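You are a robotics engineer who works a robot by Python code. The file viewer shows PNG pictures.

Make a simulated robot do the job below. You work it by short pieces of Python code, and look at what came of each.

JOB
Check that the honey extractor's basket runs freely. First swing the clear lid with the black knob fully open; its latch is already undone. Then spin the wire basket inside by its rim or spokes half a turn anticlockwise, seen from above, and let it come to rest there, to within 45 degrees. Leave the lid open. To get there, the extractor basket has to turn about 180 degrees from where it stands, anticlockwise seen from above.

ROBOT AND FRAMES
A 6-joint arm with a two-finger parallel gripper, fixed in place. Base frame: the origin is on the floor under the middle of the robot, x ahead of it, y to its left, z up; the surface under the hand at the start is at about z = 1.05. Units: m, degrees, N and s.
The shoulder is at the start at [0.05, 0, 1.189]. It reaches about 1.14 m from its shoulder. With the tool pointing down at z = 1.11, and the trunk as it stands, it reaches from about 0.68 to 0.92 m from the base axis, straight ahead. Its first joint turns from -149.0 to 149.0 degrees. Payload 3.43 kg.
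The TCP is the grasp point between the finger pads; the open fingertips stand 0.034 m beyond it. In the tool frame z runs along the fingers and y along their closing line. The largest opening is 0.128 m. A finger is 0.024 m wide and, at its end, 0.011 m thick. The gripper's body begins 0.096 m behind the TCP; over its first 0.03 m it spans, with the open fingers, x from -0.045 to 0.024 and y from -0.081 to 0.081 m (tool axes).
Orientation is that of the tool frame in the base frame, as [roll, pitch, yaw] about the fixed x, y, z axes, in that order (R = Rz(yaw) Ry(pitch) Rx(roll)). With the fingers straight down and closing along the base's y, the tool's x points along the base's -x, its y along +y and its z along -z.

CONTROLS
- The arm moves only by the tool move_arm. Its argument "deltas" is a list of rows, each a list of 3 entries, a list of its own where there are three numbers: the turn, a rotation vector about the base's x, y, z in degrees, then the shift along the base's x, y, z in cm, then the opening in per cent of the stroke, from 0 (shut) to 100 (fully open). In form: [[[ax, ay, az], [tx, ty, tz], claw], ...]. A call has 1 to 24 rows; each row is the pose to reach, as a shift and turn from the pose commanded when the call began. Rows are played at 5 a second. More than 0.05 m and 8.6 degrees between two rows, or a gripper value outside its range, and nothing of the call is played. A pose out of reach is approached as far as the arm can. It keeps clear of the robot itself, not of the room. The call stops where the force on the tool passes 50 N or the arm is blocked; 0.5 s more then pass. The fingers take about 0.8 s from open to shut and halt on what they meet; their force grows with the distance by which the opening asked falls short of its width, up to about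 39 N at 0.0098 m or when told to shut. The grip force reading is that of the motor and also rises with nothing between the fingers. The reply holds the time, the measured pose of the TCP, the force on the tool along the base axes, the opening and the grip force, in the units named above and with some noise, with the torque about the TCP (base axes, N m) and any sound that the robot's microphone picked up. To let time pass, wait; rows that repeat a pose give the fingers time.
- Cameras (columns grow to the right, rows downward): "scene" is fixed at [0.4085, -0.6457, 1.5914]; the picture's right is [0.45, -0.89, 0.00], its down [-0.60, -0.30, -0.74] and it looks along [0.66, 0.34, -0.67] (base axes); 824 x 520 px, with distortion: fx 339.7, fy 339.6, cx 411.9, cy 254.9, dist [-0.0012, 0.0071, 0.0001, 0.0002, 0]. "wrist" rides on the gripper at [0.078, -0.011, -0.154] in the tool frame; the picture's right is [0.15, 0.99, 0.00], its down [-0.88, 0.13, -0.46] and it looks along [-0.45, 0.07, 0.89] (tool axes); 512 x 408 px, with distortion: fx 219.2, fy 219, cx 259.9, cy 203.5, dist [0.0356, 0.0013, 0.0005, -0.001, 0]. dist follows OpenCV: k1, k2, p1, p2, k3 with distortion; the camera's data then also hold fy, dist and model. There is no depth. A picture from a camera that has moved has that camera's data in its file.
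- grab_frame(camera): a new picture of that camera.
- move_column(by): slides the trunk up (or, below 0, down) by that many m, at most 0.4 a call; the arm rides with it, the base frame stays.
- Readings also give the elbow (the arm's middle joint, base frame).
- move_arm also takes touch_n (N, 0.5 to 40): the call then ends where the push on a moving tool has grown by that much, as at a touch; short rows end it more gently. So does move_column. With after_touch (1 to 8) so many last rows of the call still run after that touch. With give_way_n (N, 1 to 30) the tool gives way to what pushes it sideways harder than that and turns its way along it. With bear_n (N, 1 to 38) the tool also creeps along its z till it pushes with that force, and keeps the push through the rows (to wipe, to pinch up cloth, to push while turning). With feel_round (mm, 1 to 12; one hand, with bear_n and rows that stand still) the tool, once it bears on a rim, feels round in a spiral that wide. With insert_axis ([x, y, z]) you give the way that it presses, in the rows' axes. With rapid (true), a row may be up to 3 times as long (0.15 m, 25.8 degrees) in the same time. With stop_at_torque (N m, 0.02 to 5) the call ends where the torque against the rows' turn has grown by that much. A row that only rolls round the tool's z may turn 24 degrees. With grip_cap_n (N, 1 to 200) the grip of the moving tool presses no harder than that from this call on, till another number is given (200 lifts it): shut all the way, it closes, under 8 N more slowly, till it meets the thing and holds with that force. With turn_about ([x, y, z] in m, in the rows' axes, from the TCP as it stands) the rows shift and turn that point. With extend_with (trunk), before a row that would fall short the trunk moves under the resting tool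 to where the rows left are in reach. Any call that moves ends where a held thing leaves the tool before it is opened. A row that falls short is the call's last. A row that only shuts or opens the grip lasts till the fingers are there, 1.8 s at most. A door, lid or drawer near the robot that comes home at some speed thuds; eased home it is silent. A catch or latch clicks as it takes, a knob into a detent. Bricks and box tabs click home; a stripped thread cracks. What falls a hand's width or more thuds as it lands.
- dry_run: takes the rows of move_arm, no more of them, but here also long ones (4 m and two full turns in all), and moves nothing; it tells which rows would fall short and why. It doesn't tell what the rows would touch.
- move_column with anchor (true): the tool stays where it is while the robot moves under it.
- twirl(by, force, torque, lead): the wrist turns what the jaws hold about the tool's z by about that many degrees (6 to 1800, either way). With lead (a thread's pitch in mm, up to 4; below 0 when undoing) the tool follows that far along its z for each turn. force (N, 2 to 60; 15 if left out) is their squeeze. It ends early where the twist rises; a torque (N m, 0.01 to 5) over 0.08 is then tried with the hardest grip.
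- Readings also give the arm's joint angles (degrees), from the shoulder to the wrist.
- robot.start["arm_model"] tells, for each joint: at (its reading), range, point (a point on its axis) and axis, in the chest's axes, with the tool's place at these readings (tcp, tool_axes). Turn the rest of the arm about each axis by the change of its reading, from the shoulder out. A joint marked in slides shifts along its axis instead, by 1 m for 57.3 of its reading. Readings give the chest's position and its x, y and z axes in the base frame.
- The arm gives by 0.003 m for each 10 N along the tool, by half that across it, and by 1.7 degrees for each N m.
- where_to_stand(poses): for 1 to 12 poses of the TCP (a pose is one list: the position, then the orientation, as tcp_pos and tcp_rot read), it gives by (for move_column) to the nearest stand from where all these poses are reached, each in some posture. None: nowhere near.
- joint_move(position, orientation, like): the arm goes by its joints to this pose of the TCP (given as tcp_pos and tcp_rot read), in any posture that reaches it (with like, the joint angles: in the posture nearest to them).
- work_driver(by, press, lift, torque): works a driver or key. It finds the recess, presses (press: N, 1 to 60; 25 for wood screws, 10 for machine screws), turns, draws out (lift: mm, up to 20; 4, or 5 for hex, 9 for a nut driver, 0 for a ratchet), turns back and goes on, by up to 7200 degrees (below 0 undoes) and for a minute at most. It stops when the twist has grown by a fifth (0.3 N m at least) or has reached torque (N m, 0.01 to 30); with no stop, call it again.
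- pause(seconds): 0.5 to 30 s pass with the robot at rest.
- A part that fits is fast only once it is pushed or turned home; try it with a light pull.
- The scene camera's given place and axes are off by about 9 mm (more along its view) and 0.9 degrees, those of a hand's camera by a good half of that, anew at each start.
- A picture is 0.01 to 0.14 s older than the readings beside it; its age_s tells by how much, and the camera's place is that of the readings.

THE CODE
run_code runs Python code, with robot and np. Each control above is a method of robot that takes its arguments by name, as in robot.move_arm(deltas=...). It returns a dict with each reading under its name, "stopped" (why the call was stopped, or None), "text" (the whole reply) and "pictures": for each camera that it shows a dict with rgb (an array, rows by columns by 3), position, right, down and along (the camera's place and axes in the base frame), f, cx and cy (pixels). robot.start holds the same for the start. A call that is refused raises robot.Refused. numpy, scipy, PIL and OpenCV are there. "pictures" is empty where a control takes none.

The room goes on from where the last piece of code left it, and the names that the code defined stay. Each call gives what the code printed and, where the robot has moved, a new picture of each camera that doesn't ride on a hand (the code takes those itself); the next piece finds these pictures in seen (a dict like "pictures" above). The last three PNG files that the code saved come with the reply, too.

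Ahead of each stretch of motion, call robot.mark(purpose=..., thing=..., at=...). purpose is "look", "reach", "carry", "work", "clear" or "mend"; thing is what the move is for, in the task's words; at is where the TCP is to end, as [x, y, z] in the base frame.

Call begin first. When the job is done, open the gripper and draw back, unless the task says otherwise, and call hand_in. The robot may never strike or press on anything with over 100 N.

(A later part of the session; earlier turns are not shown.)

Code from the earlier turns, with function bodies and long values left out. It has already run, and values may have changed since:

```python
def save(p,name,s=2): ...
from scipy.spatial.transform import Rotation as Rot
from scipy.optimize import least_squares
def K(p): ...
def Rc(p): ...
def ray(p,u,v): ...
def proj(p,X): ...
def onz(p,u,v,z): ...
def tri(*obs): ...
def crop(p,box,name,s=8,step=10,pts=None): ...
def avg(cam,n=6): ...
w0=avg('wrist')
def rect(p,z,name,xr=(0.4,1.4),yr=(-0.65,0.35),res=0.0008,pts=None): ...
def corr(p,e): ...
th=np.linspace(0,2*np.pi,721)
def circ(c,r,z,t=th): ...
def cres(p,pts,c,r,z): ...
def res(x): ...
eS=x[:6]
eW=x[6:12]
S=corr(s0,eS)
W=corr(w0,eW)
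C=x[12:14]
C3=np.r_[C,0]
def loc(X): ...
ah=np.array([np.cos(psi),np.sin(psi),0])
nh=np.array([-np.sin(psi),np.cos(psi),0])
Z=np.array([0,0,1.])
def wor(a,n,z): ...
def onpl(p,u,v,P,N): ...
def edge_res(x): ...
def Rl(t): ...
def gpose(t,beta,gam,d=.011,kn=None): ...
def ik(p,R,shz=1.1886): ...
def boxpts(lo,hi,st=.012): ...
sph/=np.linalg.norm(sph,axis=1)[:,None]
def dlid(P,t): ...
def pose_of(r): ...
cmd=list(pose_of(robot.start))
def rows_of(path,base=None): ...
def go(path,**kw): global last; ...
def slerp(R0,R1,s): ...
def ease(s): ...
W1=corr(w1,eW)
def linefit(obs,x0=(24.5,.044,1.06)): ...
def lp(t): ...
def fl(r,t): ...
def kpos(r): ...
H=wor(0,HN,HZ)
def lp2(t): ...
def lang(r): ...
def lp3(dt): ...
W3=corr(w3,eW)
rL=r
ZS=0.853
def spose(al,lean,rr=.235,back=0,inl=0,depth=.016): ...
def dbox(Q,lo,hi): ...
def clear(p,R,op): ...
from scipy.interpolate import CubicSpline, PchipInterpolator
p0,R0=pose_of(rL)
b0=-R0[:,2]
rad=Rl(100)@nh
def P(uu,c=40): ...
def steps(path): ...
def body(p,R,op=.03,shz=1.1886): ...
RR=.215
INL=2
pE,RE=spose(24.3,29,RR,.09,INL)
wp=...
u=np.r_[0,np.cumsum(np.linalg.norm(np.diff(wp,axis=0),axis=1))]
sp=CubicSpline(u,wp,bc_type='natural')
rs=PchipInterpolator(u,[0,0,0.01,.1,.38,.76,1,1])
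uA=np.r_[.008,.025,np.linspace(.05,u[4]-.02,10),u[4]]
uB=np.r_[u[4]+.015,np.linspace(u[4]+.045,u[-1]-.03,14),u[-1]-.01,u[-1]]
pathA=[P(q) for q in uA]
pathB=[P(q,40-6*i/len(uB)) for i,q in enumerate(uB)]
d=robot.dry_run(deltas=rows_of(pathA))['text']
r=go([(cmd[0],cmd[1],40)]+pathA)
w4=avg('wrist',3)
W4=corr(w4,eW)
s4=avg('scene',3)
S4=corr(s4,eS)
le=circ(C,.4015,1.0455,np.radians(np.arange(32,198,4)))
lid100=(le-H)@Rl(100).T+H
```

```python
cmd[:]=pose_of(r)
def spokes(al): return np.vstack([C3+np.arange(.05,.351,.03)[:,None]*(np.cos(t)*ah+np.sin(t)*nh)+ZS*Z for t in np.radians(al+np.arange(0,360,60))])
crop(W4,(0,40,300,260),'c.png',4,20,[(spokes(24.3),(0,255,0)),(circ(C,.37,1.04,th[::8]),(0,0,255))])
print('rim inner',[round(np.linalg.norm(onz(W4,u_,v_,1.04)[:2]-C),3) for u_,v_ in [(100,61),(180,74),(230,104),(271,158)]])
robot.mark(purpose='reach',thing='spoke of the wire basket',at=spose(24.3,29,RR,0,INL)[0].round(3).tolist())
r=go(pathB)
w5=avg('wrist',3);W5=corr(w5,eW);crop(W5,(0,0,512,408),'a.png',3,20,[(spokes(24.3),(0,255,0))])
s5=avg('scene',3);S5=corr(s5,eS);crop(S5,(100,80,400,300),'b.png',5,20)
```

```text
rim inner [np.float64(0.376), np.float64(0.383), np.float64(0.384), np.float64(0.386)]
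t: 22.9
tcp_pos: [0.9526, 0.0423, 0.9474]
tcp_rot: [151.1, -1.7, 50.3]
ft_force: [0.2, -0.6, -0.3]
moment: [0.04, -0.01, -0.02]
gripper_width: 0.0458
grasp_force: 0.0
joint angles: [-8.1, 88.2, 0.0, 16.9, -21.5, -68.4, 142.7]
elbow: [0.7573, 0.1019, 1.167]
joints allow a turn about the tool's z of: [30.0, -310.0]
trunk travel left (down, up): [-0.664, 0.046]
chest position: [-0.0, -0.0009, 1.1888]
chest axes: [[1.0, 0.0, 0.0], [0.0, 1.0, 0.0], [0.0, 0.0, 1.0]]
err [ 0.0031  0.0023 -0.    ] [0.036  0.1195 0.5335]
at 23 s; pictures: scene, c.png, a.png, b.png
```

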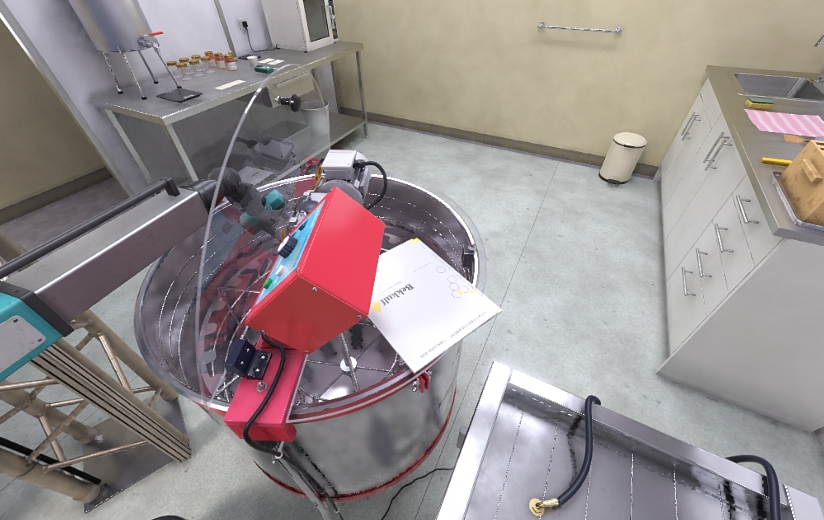

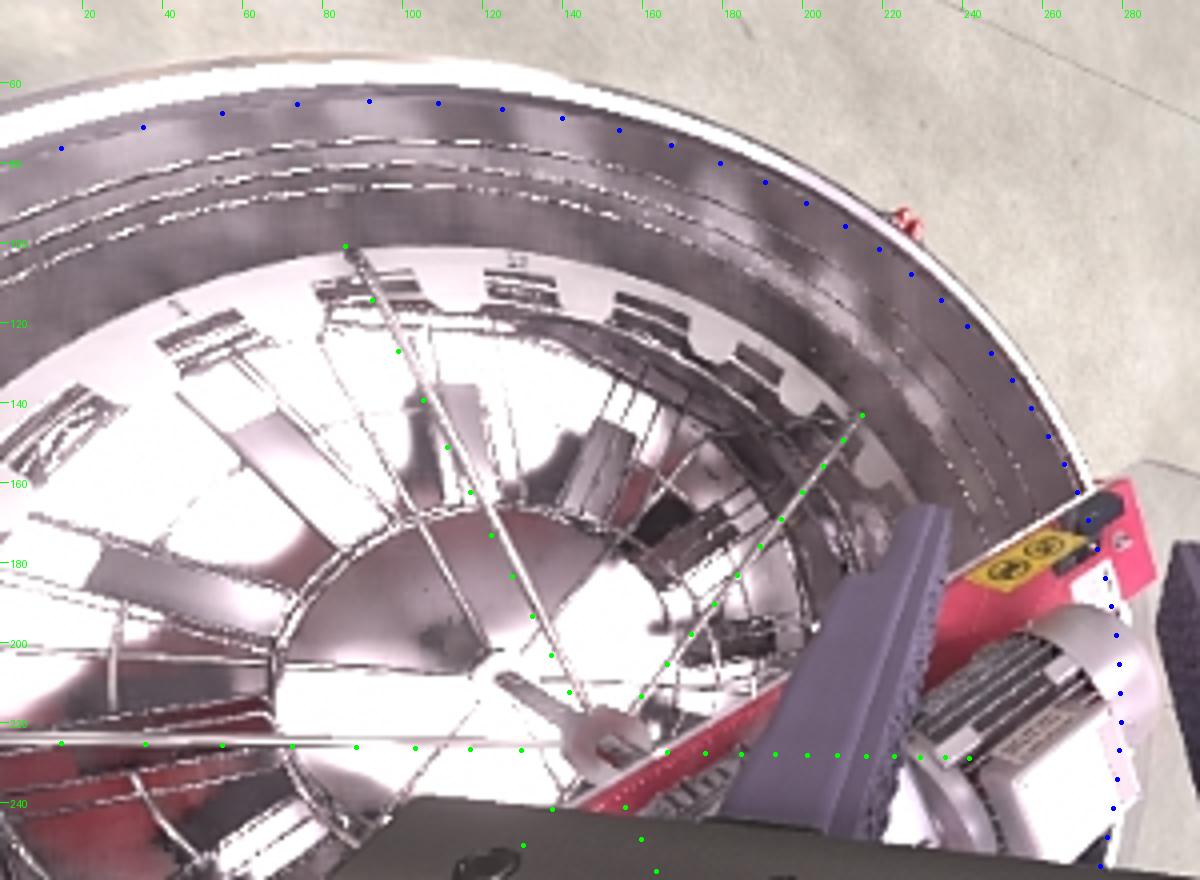

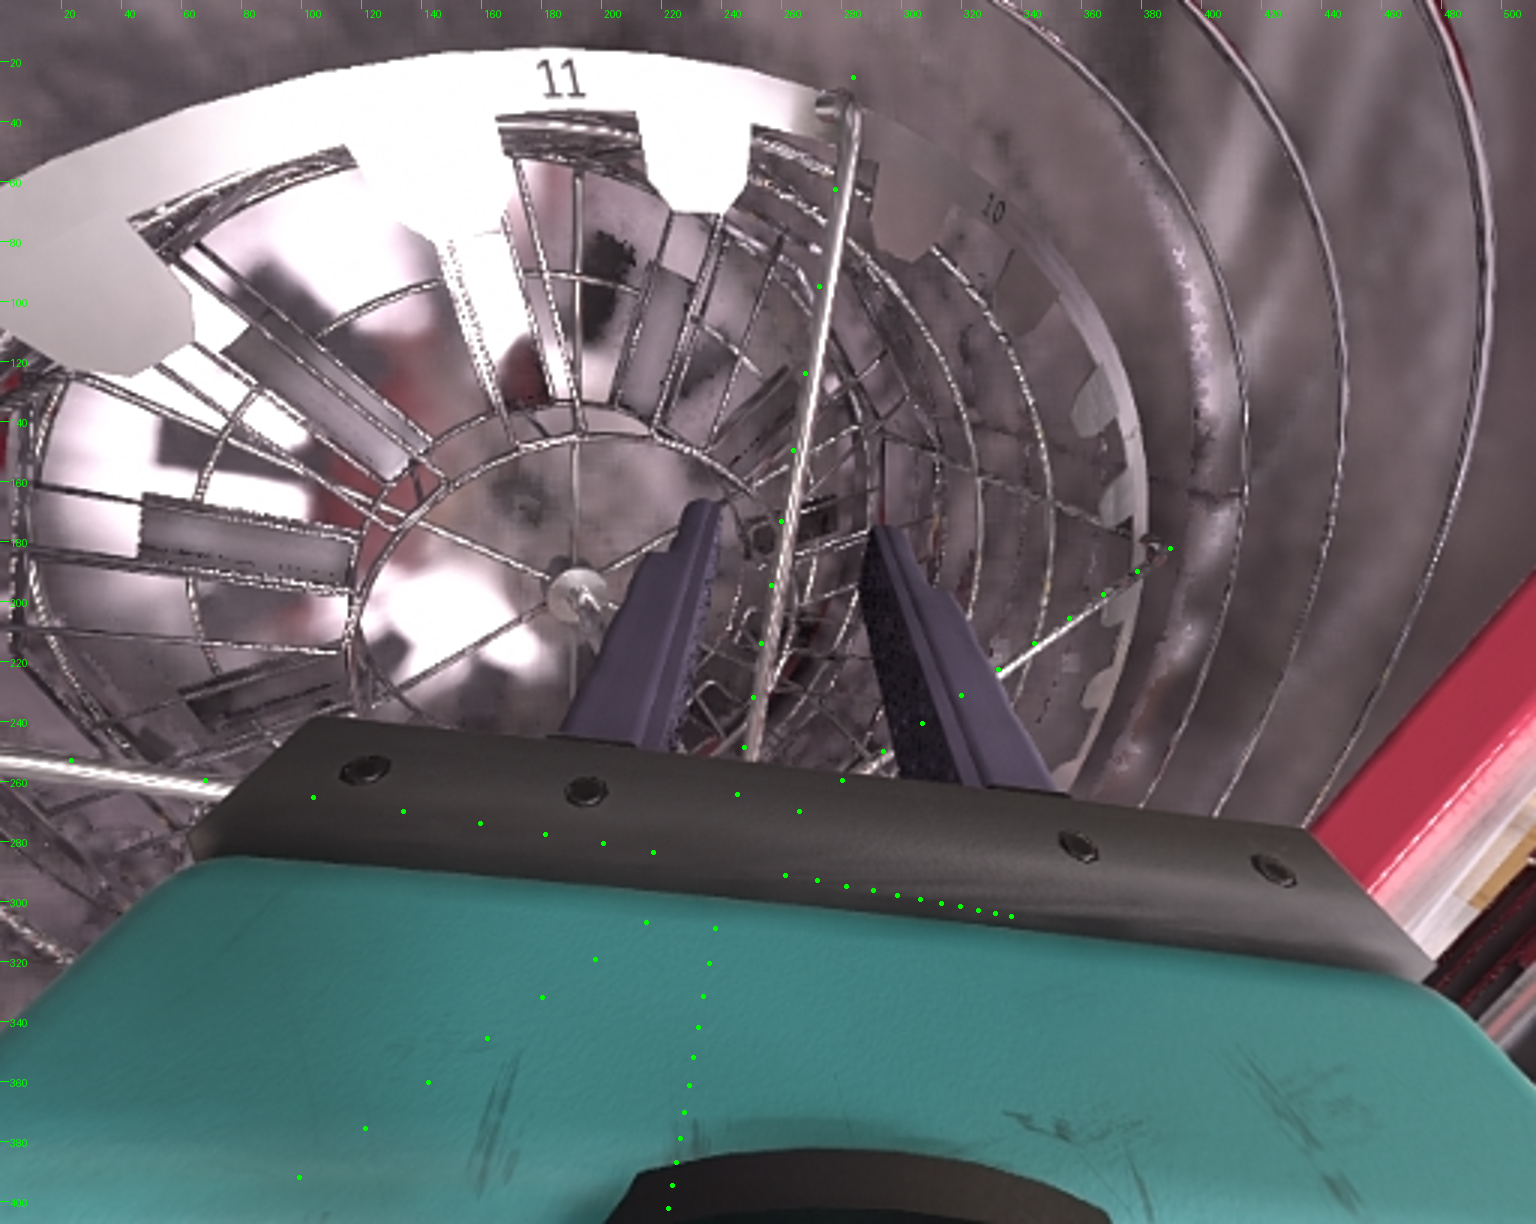

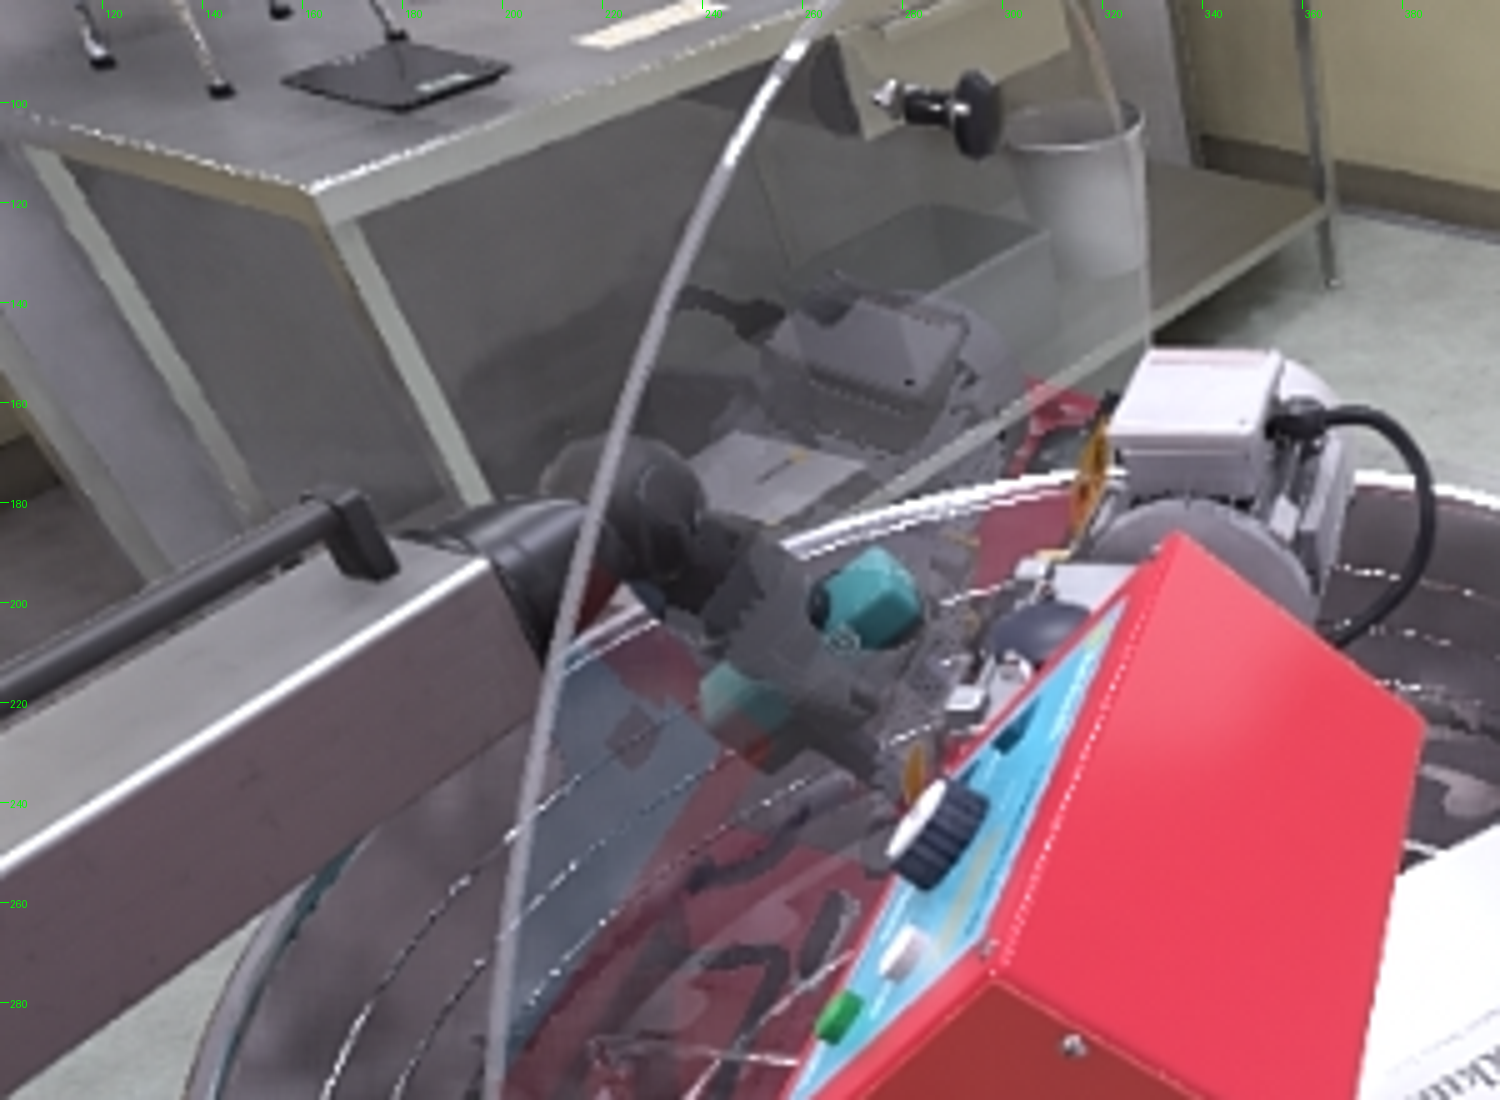

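```python
g=robot.grab_frame(camera='wrist');print(g['text'])
pS,RS=pose_of(robot.start);Rct=RS.T@Rc(w0).T;pct=RS.T@(w0['position']-pS)
def now(n=4):
    ps=[];Rs=[]
    for i in range(n):
        w=robot.grab_frame(camera='wrist')['pictures']['wrist'];R=Rot.from_matrix(Rc(w).T@Rct.T).as_matrix();Rs.append(R);ps.append(w['position']-R@pct)
    return np.mean(ps,0),Rot.from_matrix(Rs).mean().as_matrix()
pn,Rn=now();print(pn-pE,np.degrees(Rot.from_matrix(Rn@RE.T).as_rotvec()))
obs=[(W5,283,50,0),(W5,275,100,0),(W5,266,155,0),(W5,251,250,0),(W5,0,253,1),(W5,73,264,1),(W5,333,224.5,-1),(W5,380,189,-1),
(W,321,93.5,1),(W,250,110,1),(W,150,128.7,1),(W,256,244,0),(W,194,189.5,0),(W,137.5,5,2),(W,133,112,2),(W,5,20,3),(W,112,115,3),
(W3,72.3,32,1),(W3,69.5,148,1),(W1,148,122.5,0),(W1,250,163.5,0),(W1,146,109.5,1),(W1,203,85,1),(W1,47,1,2),(W1,123,103,2),(W1,1,62.5,3),(W1,114,108.5,3),(S,222,288.5,1),(S,257,291.8,1)]
def f(x):
    r=[]
    for p,u_,v_,k in obs:
        t=np.radians(x[2]+60*k);e=np.cos(t)*ah+np.sin(t)*nh;P_=np.array([x[0],x[1],x[3]])+e*.215;e=e+Z*x[4];o,d=ray(p,u_,v_);m=np.cross(d,e);r.append((P_-o)@m/np.linalg.norm(m))
    return r
q=least_squares(f,[*C,24.3,.853,0],x_scale='jac');print(q.x,(q.fun*1000).round(1))
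```

```text
taken
[ 0.002   0.0014 -0.    ] [0.0671 0.2153 0.6201]
[ 0.8518 -0.1511 24.684   0.8582 -0.0031] [-2.1 -2.2 -2.  -2.5  0.1  0.9 -1.5  1.   1.  -0.9  1.4  3.9  0.8  0.2
 -1.1 -1.2 -1.7 -0.9 -3.9  0.2 -0.3  0.7 -1.1  0.9 -0.9  0.3 -0.6  2.3
  1.9]
at 23 s; pictures: none, as the robot has not moved
```

```python
CB=np.array([0.8515,-0.1515,0]);ZS=.857
def spose(al,lean,back=0,rr=.215,inl=2,depth=.016):
    t=np.radians(al);e=np.cos(t)*ah+np.sin(t)*nh;tg=np.cross(Z,e);l=np.radians(lean)
    z=-(np.cos(l)*Z+np.sin(l)*tg);R=np.stack([e,np.cross(z,e),z],1)@Rot.from_rotvec([0,np.radians(inl),0]).as_matrix()
    return CB+rr*e+ZS*Z-R[:,2]*(.034-depth+back),R
def spokes(al): return np.vstack([CB+np.arange(.05,.351,.03)[:,None]*(np.cos(t)*ah+np.sin(t)*nh)+ZS*Z for t in np.radians(al+np.arange(0,360,60))])
def bang(X): d=np.array(X)-CB;return np.degrees(np.arctan2(d@nh,d@ah))
A0=bang(onz(W5,266,155,ZS));print(A0)
print('labels at start: 11',bang(onz(W5,186,25,.84)),'10',bang(onz(W5,330.5,69,.84)),'1',bang(onz(W,307,32,.84)),'12',bang(onz(W,314,144,.84)))
cmd[:]=[pn,Rn]
path=[(*spose(A0,29,b),c) for b,c in [(.08,33),(.06,31),(.038,28),(.018,25),(.005,22),(0,20)]]
print(clear(*path[-1][:2],.03))
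r=go(path)
if not r['stopped'] and np.linalg.norm(r['ft_force'])<3:
    r=go([(*spose(A0,29),0)],grip_cap_n=12)
w6=avg('wrist',3);W6=corr(w6,eW);crop(W6,(0,0,512,408),'a.png',3,20,[(spokes(A0),(0,255,0))])
```

```text
23.903067398828565
labels at start: 11 39.54339873707984 10 9.659958027377685 1 99.72021521665923 12 70.0817363281482
('L 0.853', array([-22., -63., 144.]), {'arm': 'drum 0.036', 'hand': 'beam 0.020', 'cam': 'drum 0.027', 'fin': 'beam 0.072'})
t: 24.5
tcp_pos: [0.987, 0.0144, 0.8735]
tcp_rot: [150.8, -1.6, 49.3]
ft_force: [0.5, -0.4, -0.2]
moment: [0.02, 0.0, 0.04]
gripper_width: 0.0257
grasp_force: 0.1
joint angles: [-6.0, 83.2, 0.0, 19.0, -22.4, -62.9, 144.0]
elbow: [0.7935, 0.0773, 1.1007]
joints allow a turn about the tool's z of: [20.0, -310.0]
trunk travel left (down, up): [-0.664, 0.046]
chest position: [0.0001, -0.0009, 1.1888]
chest axes: [[1.0, 0.0, -0.0001], [0.0, 1.0, 0.0], [0.0001, 0.0, 1.0]]
err [-0.0003 -0.0002  0.0008] [-0.2338 -0.0432 -0.0784]
t: 26.6
tcp_pos: [0.9871, 0.0139, 0.8732]
tcp_rot: [150.8, -1.6, 49.3]
ft_force: [-0.5, 0.0, 0.0]
mean force: [-0.14, -0.06, -0.27]
moment: [0.06, 0.01, 0.04]
gripper_width: 0.0082
grasp_force: 23.6
joint angles: [-6.0, 83.2, 0.0, 19.0, -22.4, -62.9, 144.0]
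elbow: [0.7935, 0.0773, 1.1007]
joints allow a turn about the tool's z of: [20.0, -310.0]
trunk travel left (down, up): [-0.664, 0.046]
chest position: [0.0001, -0.0009, 1.1888]
chest axes: [[1.0, 0.0, -0.0001], [0.0, 1.0, 0.0], [0.0001, 0.0, 1.0]]
err [-0.0002 -0.0007  0.0005] [-0.2338 -0.0432 -0.0784]
at 27 s; pictures: scene, a.png
```

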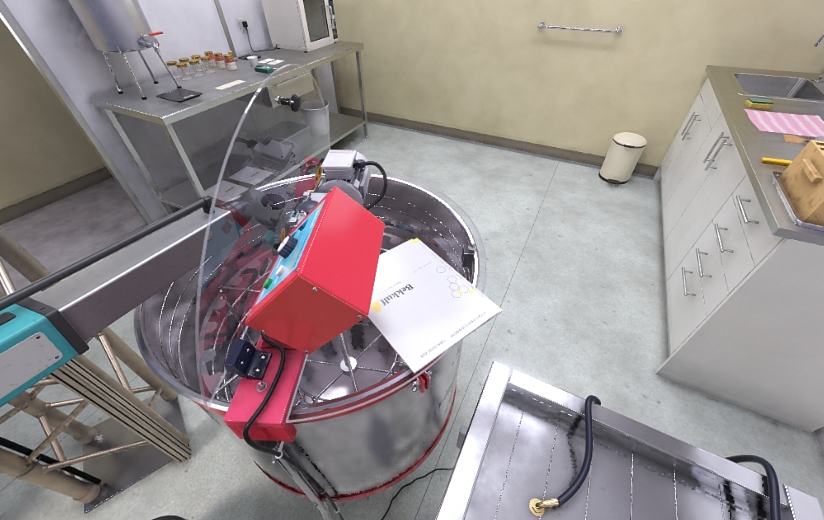

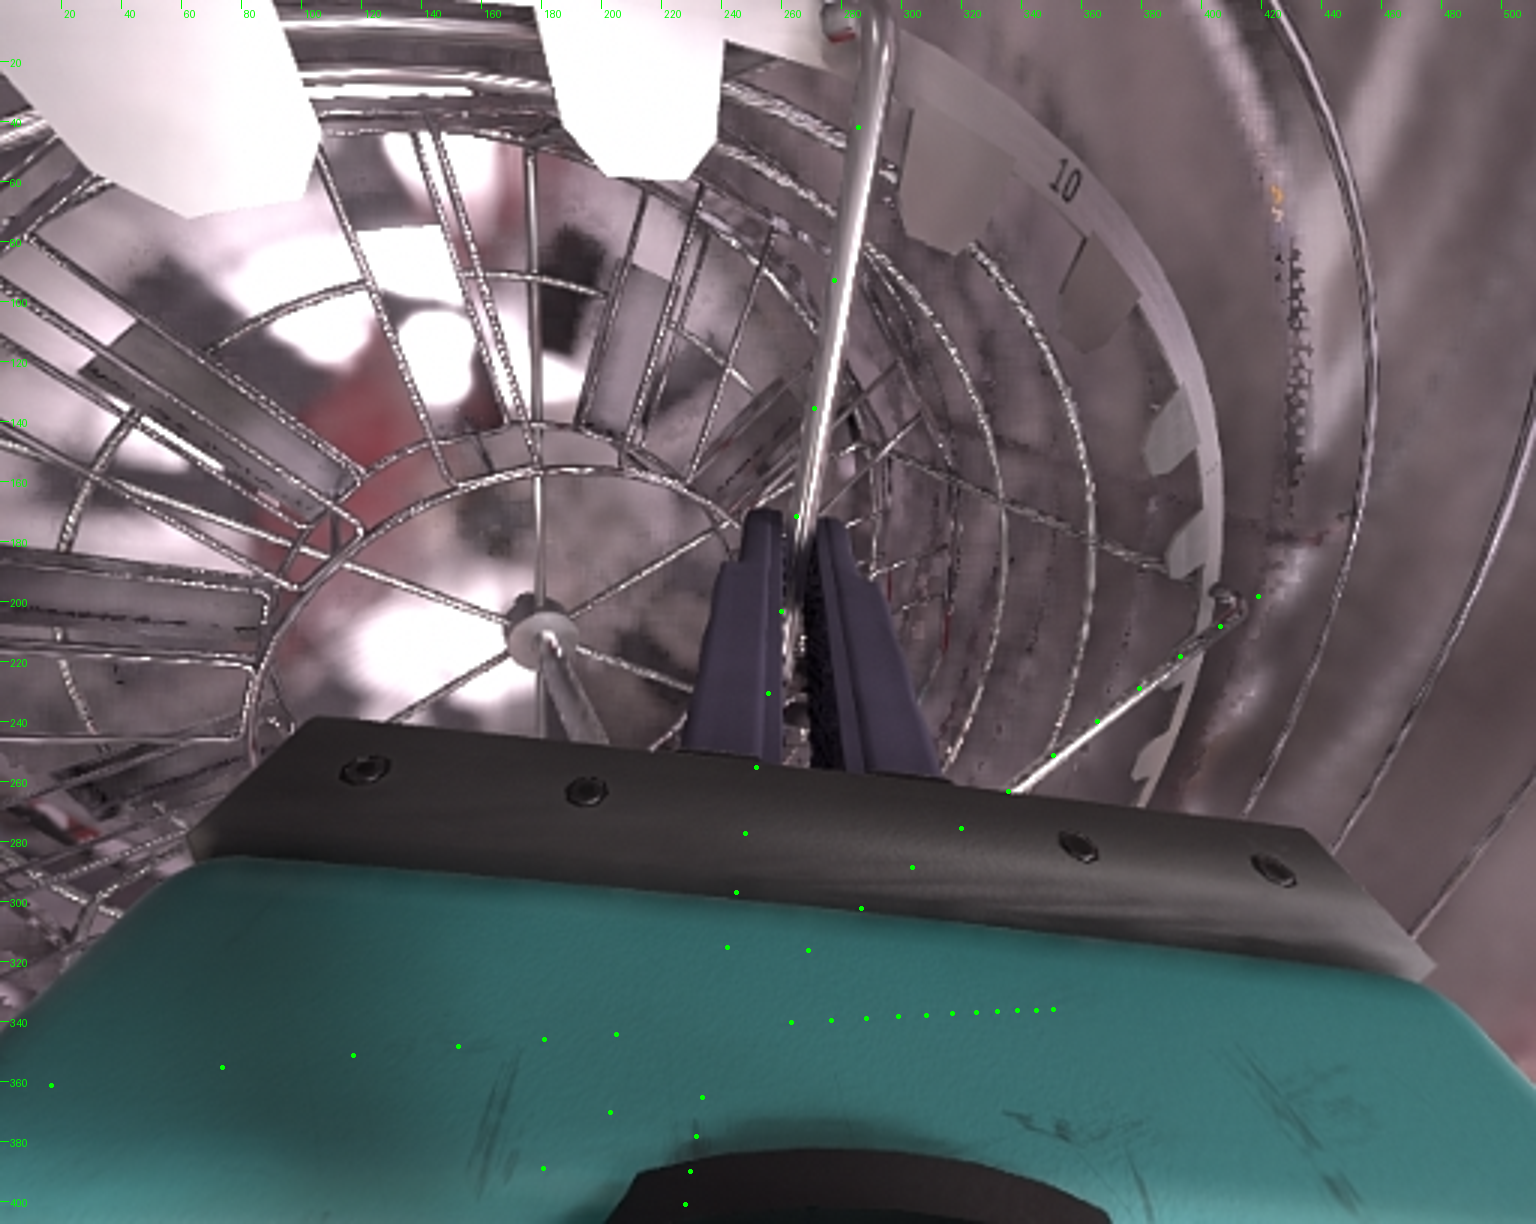

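```python
def stroke(a0,a1,l0,l1,N=20):
    ss=[(1-np.cos(np.pi*i/N))/2 for i in range(1,N+1)]
    return [(*spose(a0+(a1-a0)*s,l0+(l1-l0)*s),0) for s in ss]
path=stroke(A0,A0+90,29,5)
for p,R,c in path[1::3]: print(*clear(p,R,.01))
d=robot.dry_run(deltas=rows_of(path))['text'];print(d,steps(path));assert 'every row' in d
robot.mark(purpose='work',thing='wire basket, turned anticlockwise by a spoke',at=path[-1][0].round(3).tolist())
r=go(path)
w7=avg('wrist',3);W7=corr(w7,eW);crop(W7,(0,0,512,408),'a.png',3,20,[(spokes(A0+90),(0,255,0))])
```

```text
L 0.846 [-21. -63. 141.] {'arm': 'drum 0.036', 'hand': 'beam 0.025', 'cam': 'drum 0.028', 'fin': 'beam 0.085'}
L 0.809 [-14. -62. 128.] {'arm': 'drum 0.038', 'hand': 'beam 0.049', 'cam': 'drum 0.031', 'fin': 'beam 0.106'}
L 0.755 [ -4. -63. 106.] {'arm': 'drum 0.041', 'hand': 'beam 0.087', 'cam': 'drum 0.036', 'fin': 'drum 0.131'}
L 0.702 [  4. -69.  81.] {'arm': 'drum 0.044', 'hand': 'drum 0.097', 'cam': 'drum 0.043', 'fin': 'drum 0.133'}
L 0.663 [  7. -76.  59.] {'arm': 'drum 0.045', 'hand': 'lid 0.095', 'cam': 'drum 0.047', 'fin': 'drum 0.134'}
L 0.643 [  6. -81.  44.] {'arm': 'drum 0.045', 'hand': 'lid 0.080', 'cam': 'drum 0.049', 'fin': 'drum 0.135'}
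L 0.637 [  5. -82.  38.] {'arm': 'drum 0.045', 'hand': 'lid 0.073', 'cam': 'drum 0.050', 'fin': 'beam 0.130'}
every row is in reach [0.0258 7.2852]
t: 30.9
tcp_pos: [0.6892, -0.0104, 0.8758]
tcp_rot: [174.6, -1.8, 138.7]
ft_force: [-1.9, 4.0, -3.7]
moment: [0.05, -0.08, 0.22]
gripper_width: 0.0082
grasp_force: 24.0
joint angles: [3.0, 83.8, 0.0, 6.5, 5.5, -81.9, 37.8]
elbow: [0.5802, -0.0249, 1.1298]
joints allow a turn about the tool's z of: [130.0, -210.0]
trunk travel left (down, up): [-0.664, 0.046]
chest position: [-0.0, -0.0005, 1.1888]
chest axes: [[1.0, 0.0, 0.0], [0.0, 1.0, -0.0004], [0.0, 0.0004, 1.0]]
err [-0.0009 -0.      0.0009] [ 0.1707 -0.4066  0.1094]
at 31 s; pictures: scene, a.png
```

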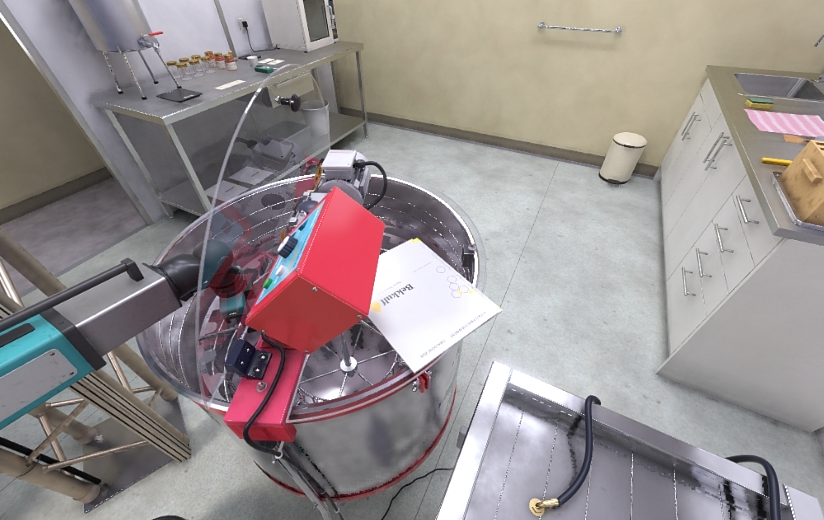

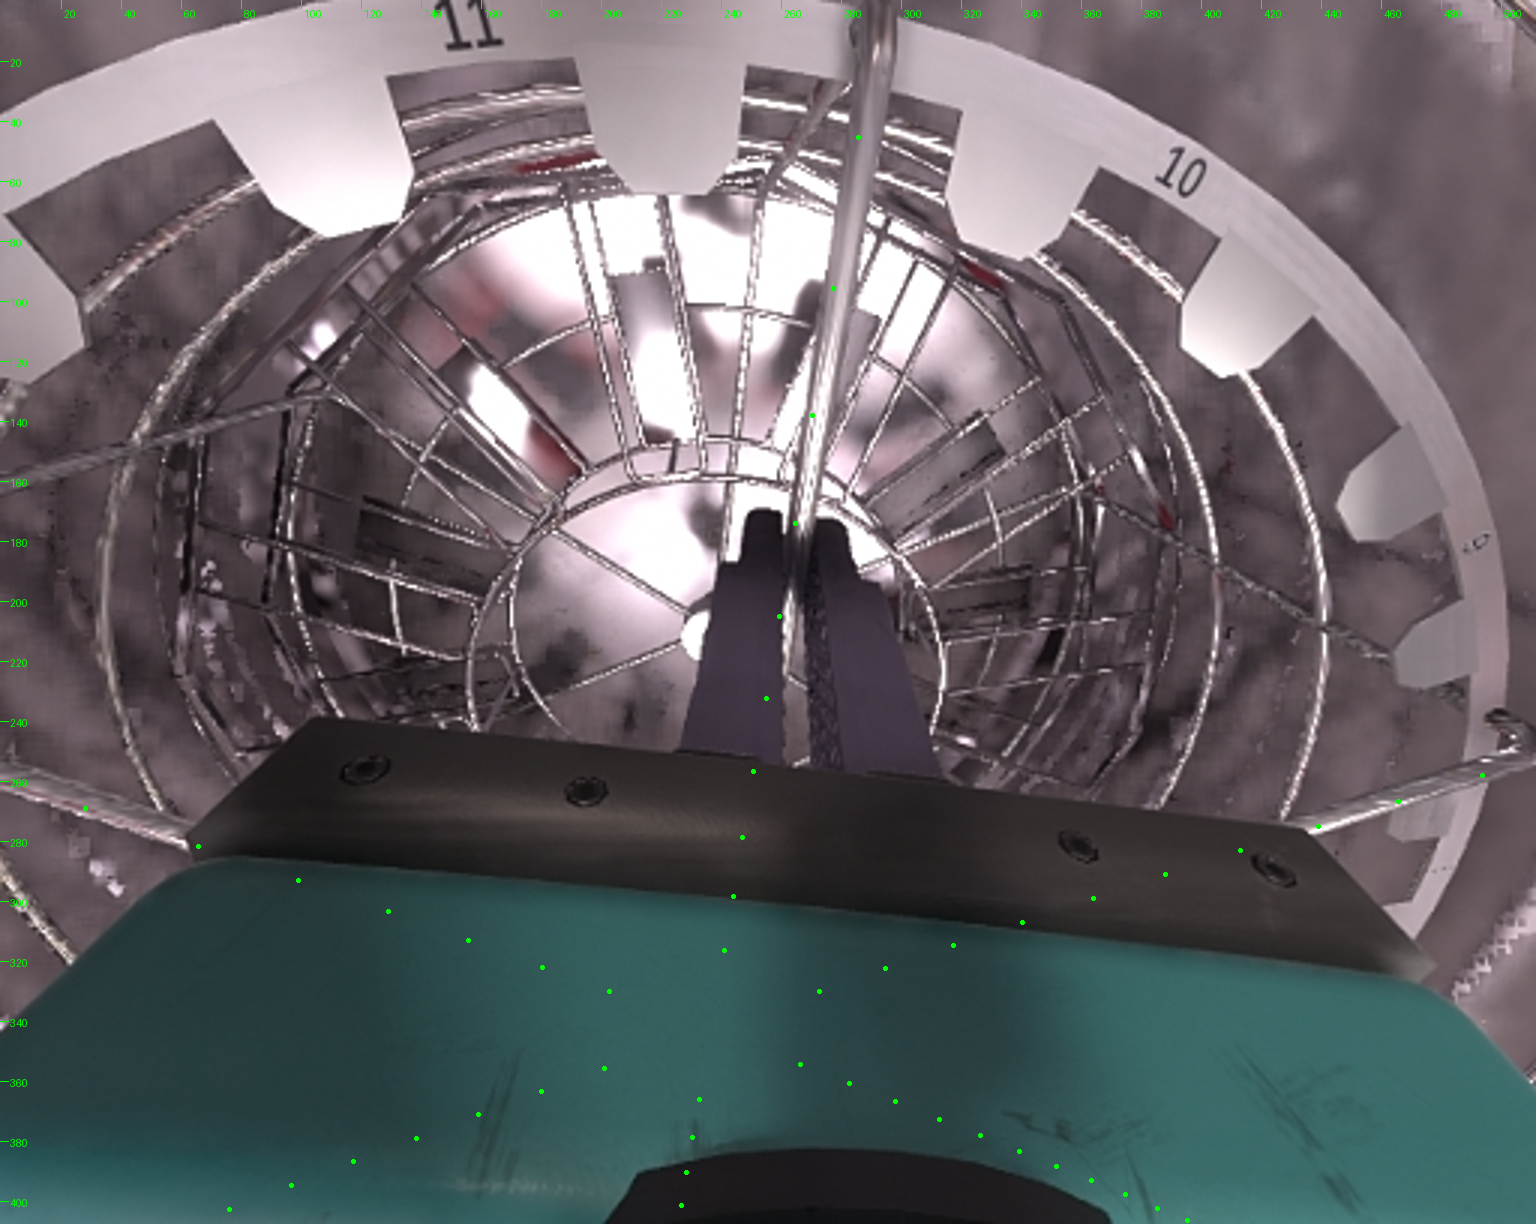

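```python
print('label 10 now',bang(onz(W7,393.5,57,.84)))
A1=A0+90;A2=A0+30;L2=12
path=[(*spose(A1,5),25),(*spose(A1,5,.012),26),(*spose(A1,5,.03),27)]
N=11
for i in range(1,N+1):
    s=(1-np.cos(np.pi*i/N))/2*.8+.2*i/N
    path.append((*spose(A1+(A2-A1)*s,5+(L2-5)*s,.04+.012*np.sin(np.pi*i/N)-.006*s),27))
print(steps(path))
robot.mark(purpose='reach',thing='next spoke of the wire basket',at=spose(A2,L2)[0].round(3).tolist())
r=go(path)
w8=avg('wrist',3);W8=corr(w8,eW);crop(W8,(0,0,512,408),'a.png',3,20,[(spokes(A2),(0,255,0))])
```

```text
label 10 now 99.02726724830094
[0.0285 7.9757]
t: 34.9
tcp_pos: [0.884, 0.059, 0.9073]
tcp_rot: [167.9, -2.1, 78.3]
ft_force: [0.9, 0.1, -0.3]
moment: [-0.02, -0.01, -0.02]
gripper_width: 0.035
grasp_force: 0.0
joint angles: [-4.5, 87.0, 0.0, 15.2, -1.5, -74.8, 106.5]
elbow: [0.7328, 0.0543, 1.1559]
joints allow a turn about the tool's z of: [60.0, -270.0]
trunk travel left (down, up): [-0.664, 0.046]
chest position: [0.0001, -0.0009, 1.1888]
chest axes: [[1.0, 0.0, -0.0001], [0.0, 1.0, 0.0], [0.0001, 0.0, 1.0]]
err [ 0.0002 -0.0005 -0.0005] [ 0.1225 -0.1195 -0.5223]
at 35 s; pictures: scene, a.png
```

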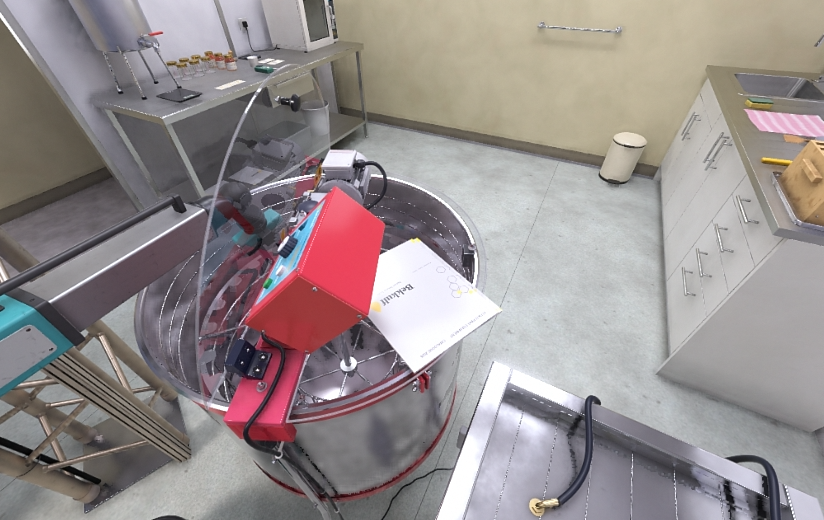

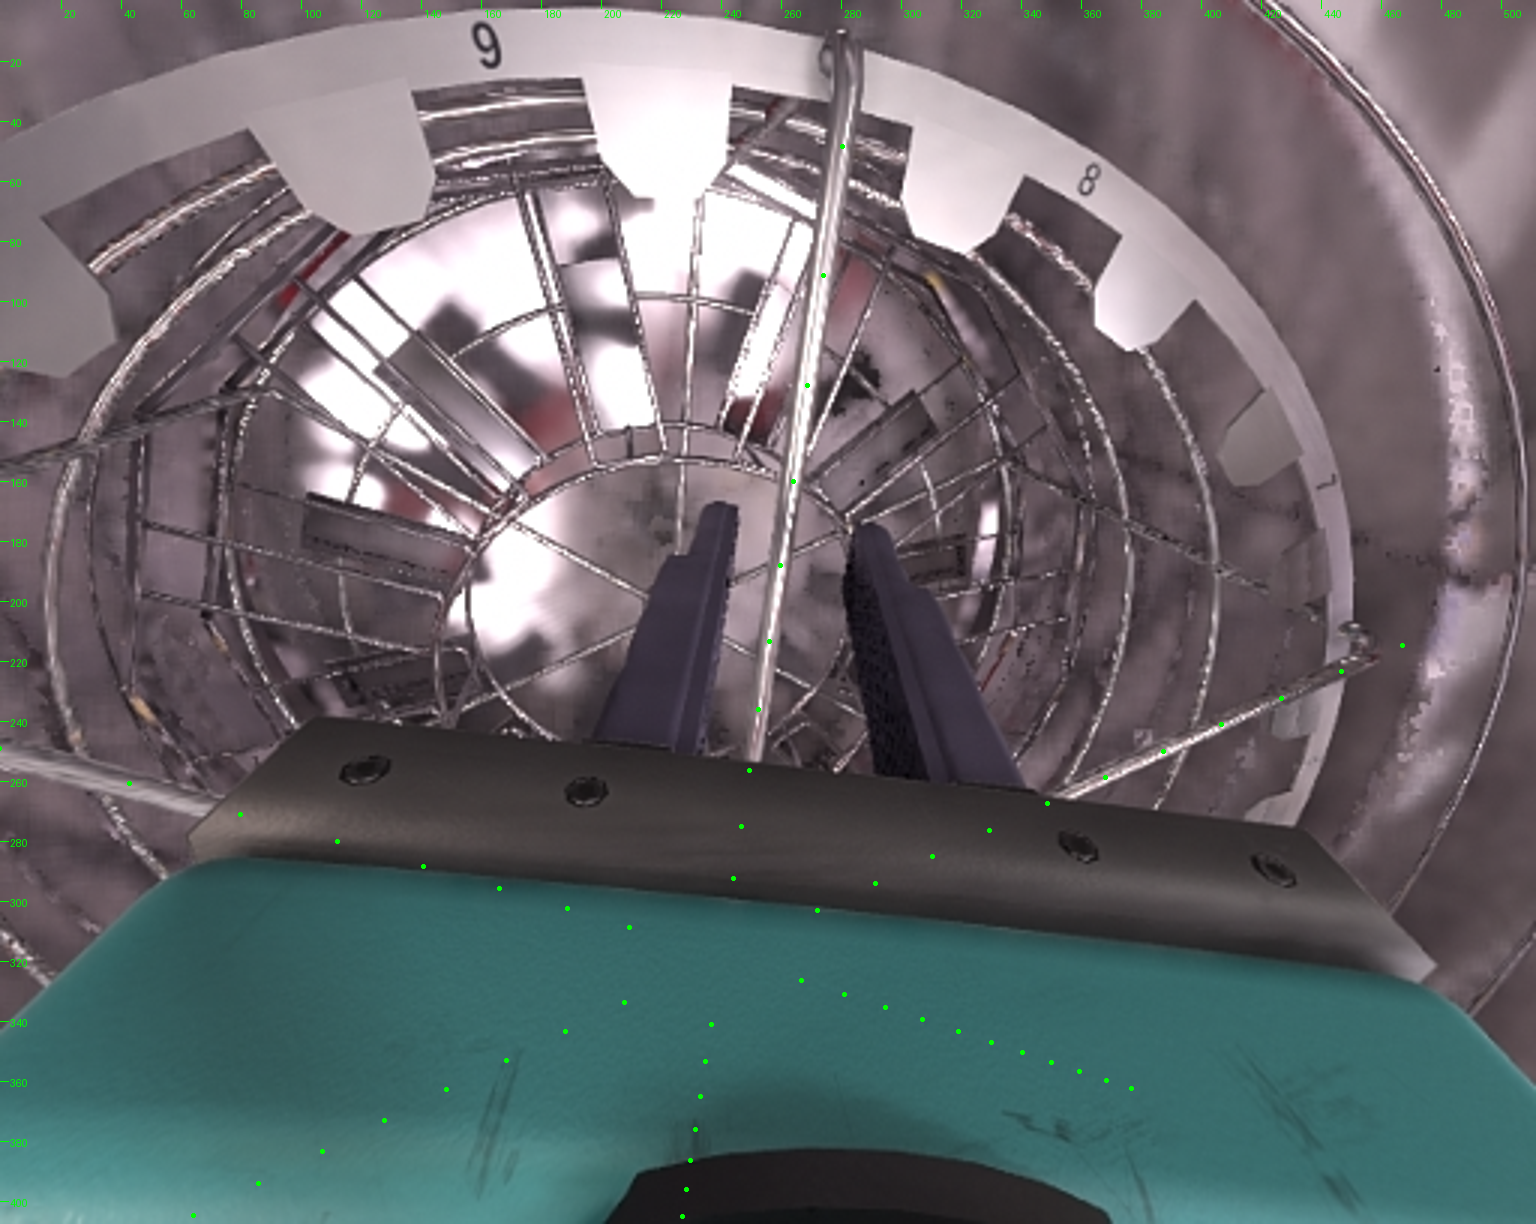

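```python
A3=A2+90;L3=-16
path2=stroke(A2,A3,L2,L3)
for p,R,c in path2[1::3]: print(*clear(p,R,.01))
down=[(*spose(A2,L2,b),c) for b,c in [(.025,25),(.012,23),(.003,21),(0,20)]]
d=robot.dry_run(deltas=rows_of(down+path2))['text'];print(d);assert 'every row' in d
assert min(float(v.split()[1]) for p,R,c in path2 for v in clear(p,R,.01)[2].values())>.018
r=go(down)
assert not r['stopped'] and np.linalg.norm(r['ft_force'])<3
r=go([(*spose(A2,L2),0)],grip_cap_n=12)
assert .006<r['gripper_width']<.011
robot.mark(purpose='work',thing='wire basket, turned anticlockwise by a spoke',at=path2[-1][0].round(3).tolist())
r=go(path2)
w9=avg('wrist',3);W9=corr(w9,eW);crop(W9,(0,0,512,408),'a.png',3,20,[(spokes(A3),(0,255,0))])
```

```text
L 0.790 [ -1. -73. 104.] {'arm': 'drum 0.052', 'hand': 'beam 0.078', 'cam': 'drum 0.045', 'fin': 'beam 0.126'}
L 0.765 [  2. -77.  92.] {'arm': 'drum 0.051', 'hand': 'lid 0.094', 'cam': 'drum 0.047', 'fin': 'drum 0.133'}
L 0.727 [  3. -83.  73.] {'arm': 'drum 0.050', 'hand': 'lid 0.099', 'cam': 'drum 0.050', 'fin': 'drum 0.134'}
L 0.686 [ -1. -89.  51.] {'arm': 'drum 0.048', 'hand': 'lid 0.095', 'cam': 'drum 0.052', 'fin': 'drum 0.135'}
L 0.651 [ -8. -90.  30.] {'arm': 'drum 0.045', 'hand': 'beam 0.072', 'cam': 'drum 0.051', 'fin': 'beam 0.122'}
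L 0.628 [-14. -89.  15.] {'arm': 'drum 0.043', 'hand': 'beam 0.041', 'cam': 'drum 0.049', 'fin': 'beam 0.098'}
L 0.621 [-16. -87.  10.] {'arm': 'drum 0.041', 'hand': 'beam 0.029', 'cam': 'drum 0.049', 'fin': 'beam 0.089'}
every row is in reach
t: 36.0
tcp_pos: [0.8906, 0.0577, 0.8744]
tcp_rot: [167.7, -1.8, 78.5]
ft_force: [0.0, 0.2, 1.0]
moment: [0.0, 0.0, 0.01]
gripper_width: 0.0259
grasp_force: 0.1
joint angles: [-4.4, 84.7, 0.0, 15.7, -1.7, -72.4, 106.5]
elbow: [0.7381, 0.0526, 1.126]
joints allow a turn about the tool's z of: [60.0, -270.0]
trunk travel left (down, up): [-0.664, 0.046]
chest position: [-0.0, -0.0009, 1.1888]
chest axes: [[1.0, 0.0, 0.0], [0.0, 1.0, 0.0], [0.0, 0.0, 1.0]]
err [-0.0003 -0.0015 -0.0002] [-0.2108 -0.2563 -0.3287]
t: 38.0
tcp_pos: [0.8905, 0.0576, 0.8727]
tcp_rot: [167.7, -1.8, 78.5]
ft_force: [0.1, -0.7, 0.8]
mean force: [-0.16, -0.17, 0.0]
moment: [0.0, -0.01, -0.01]
gripper_width: 0.0084
grasp_force: 30.4
joint angles: [-4.4, 84.7, 0.0, 15.7, -1.7, -72.4, 106.6]
elbow: [0.7377, 0.0524, 1.1257]
joints allow a turn about the tool's z of: [60.0, -270.0]
trunk travel left (down, up): [-0.664, 0.046]
chest position: [-0.0, -0.0009, 1.1888]
chest axes: [[1.0, 0.0, 0.0], [0.0, 1.0, 0.0], [0.0, 0.0, 1.0]]
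err [-0.0004 -0.0016 -0.0019] [-0.2108 -0.2563 -0.3287]
t: 42.8
tcp_pos: [0.6426, -0.1047, 0.8745]
tcp_rot: [-164.2, -1.7, 168.1]
ft_force: [1.1, 0.9, 1.0]
moment: [0.03, -0.09, 0.18]
gripper_width: 0.0082
grasp_force: 12.0
joint angles: [3.8, 82.8, 0.0, 5.7, -15.4, -87.0, 9.2]
elbow: [0.5612, -0.0341, 1.1238]
joints allow a turn about the tool's z of: [160.0, -180.0]
trunk travel left (down, up): [-0.664, 0.046]
chest position: [0.0001, -0.0009, 1.1888]
chest axes: [[1.0, 0.0, -0.0001], [0.0, 1.0, 0.0], [0.0001, 0.0, 1.0]]
err [ 0.0001 -0.0012  0.0002] [ 0.1582 -0.2612  0.2418]
at 43 s; pictures: scene, a.png
```

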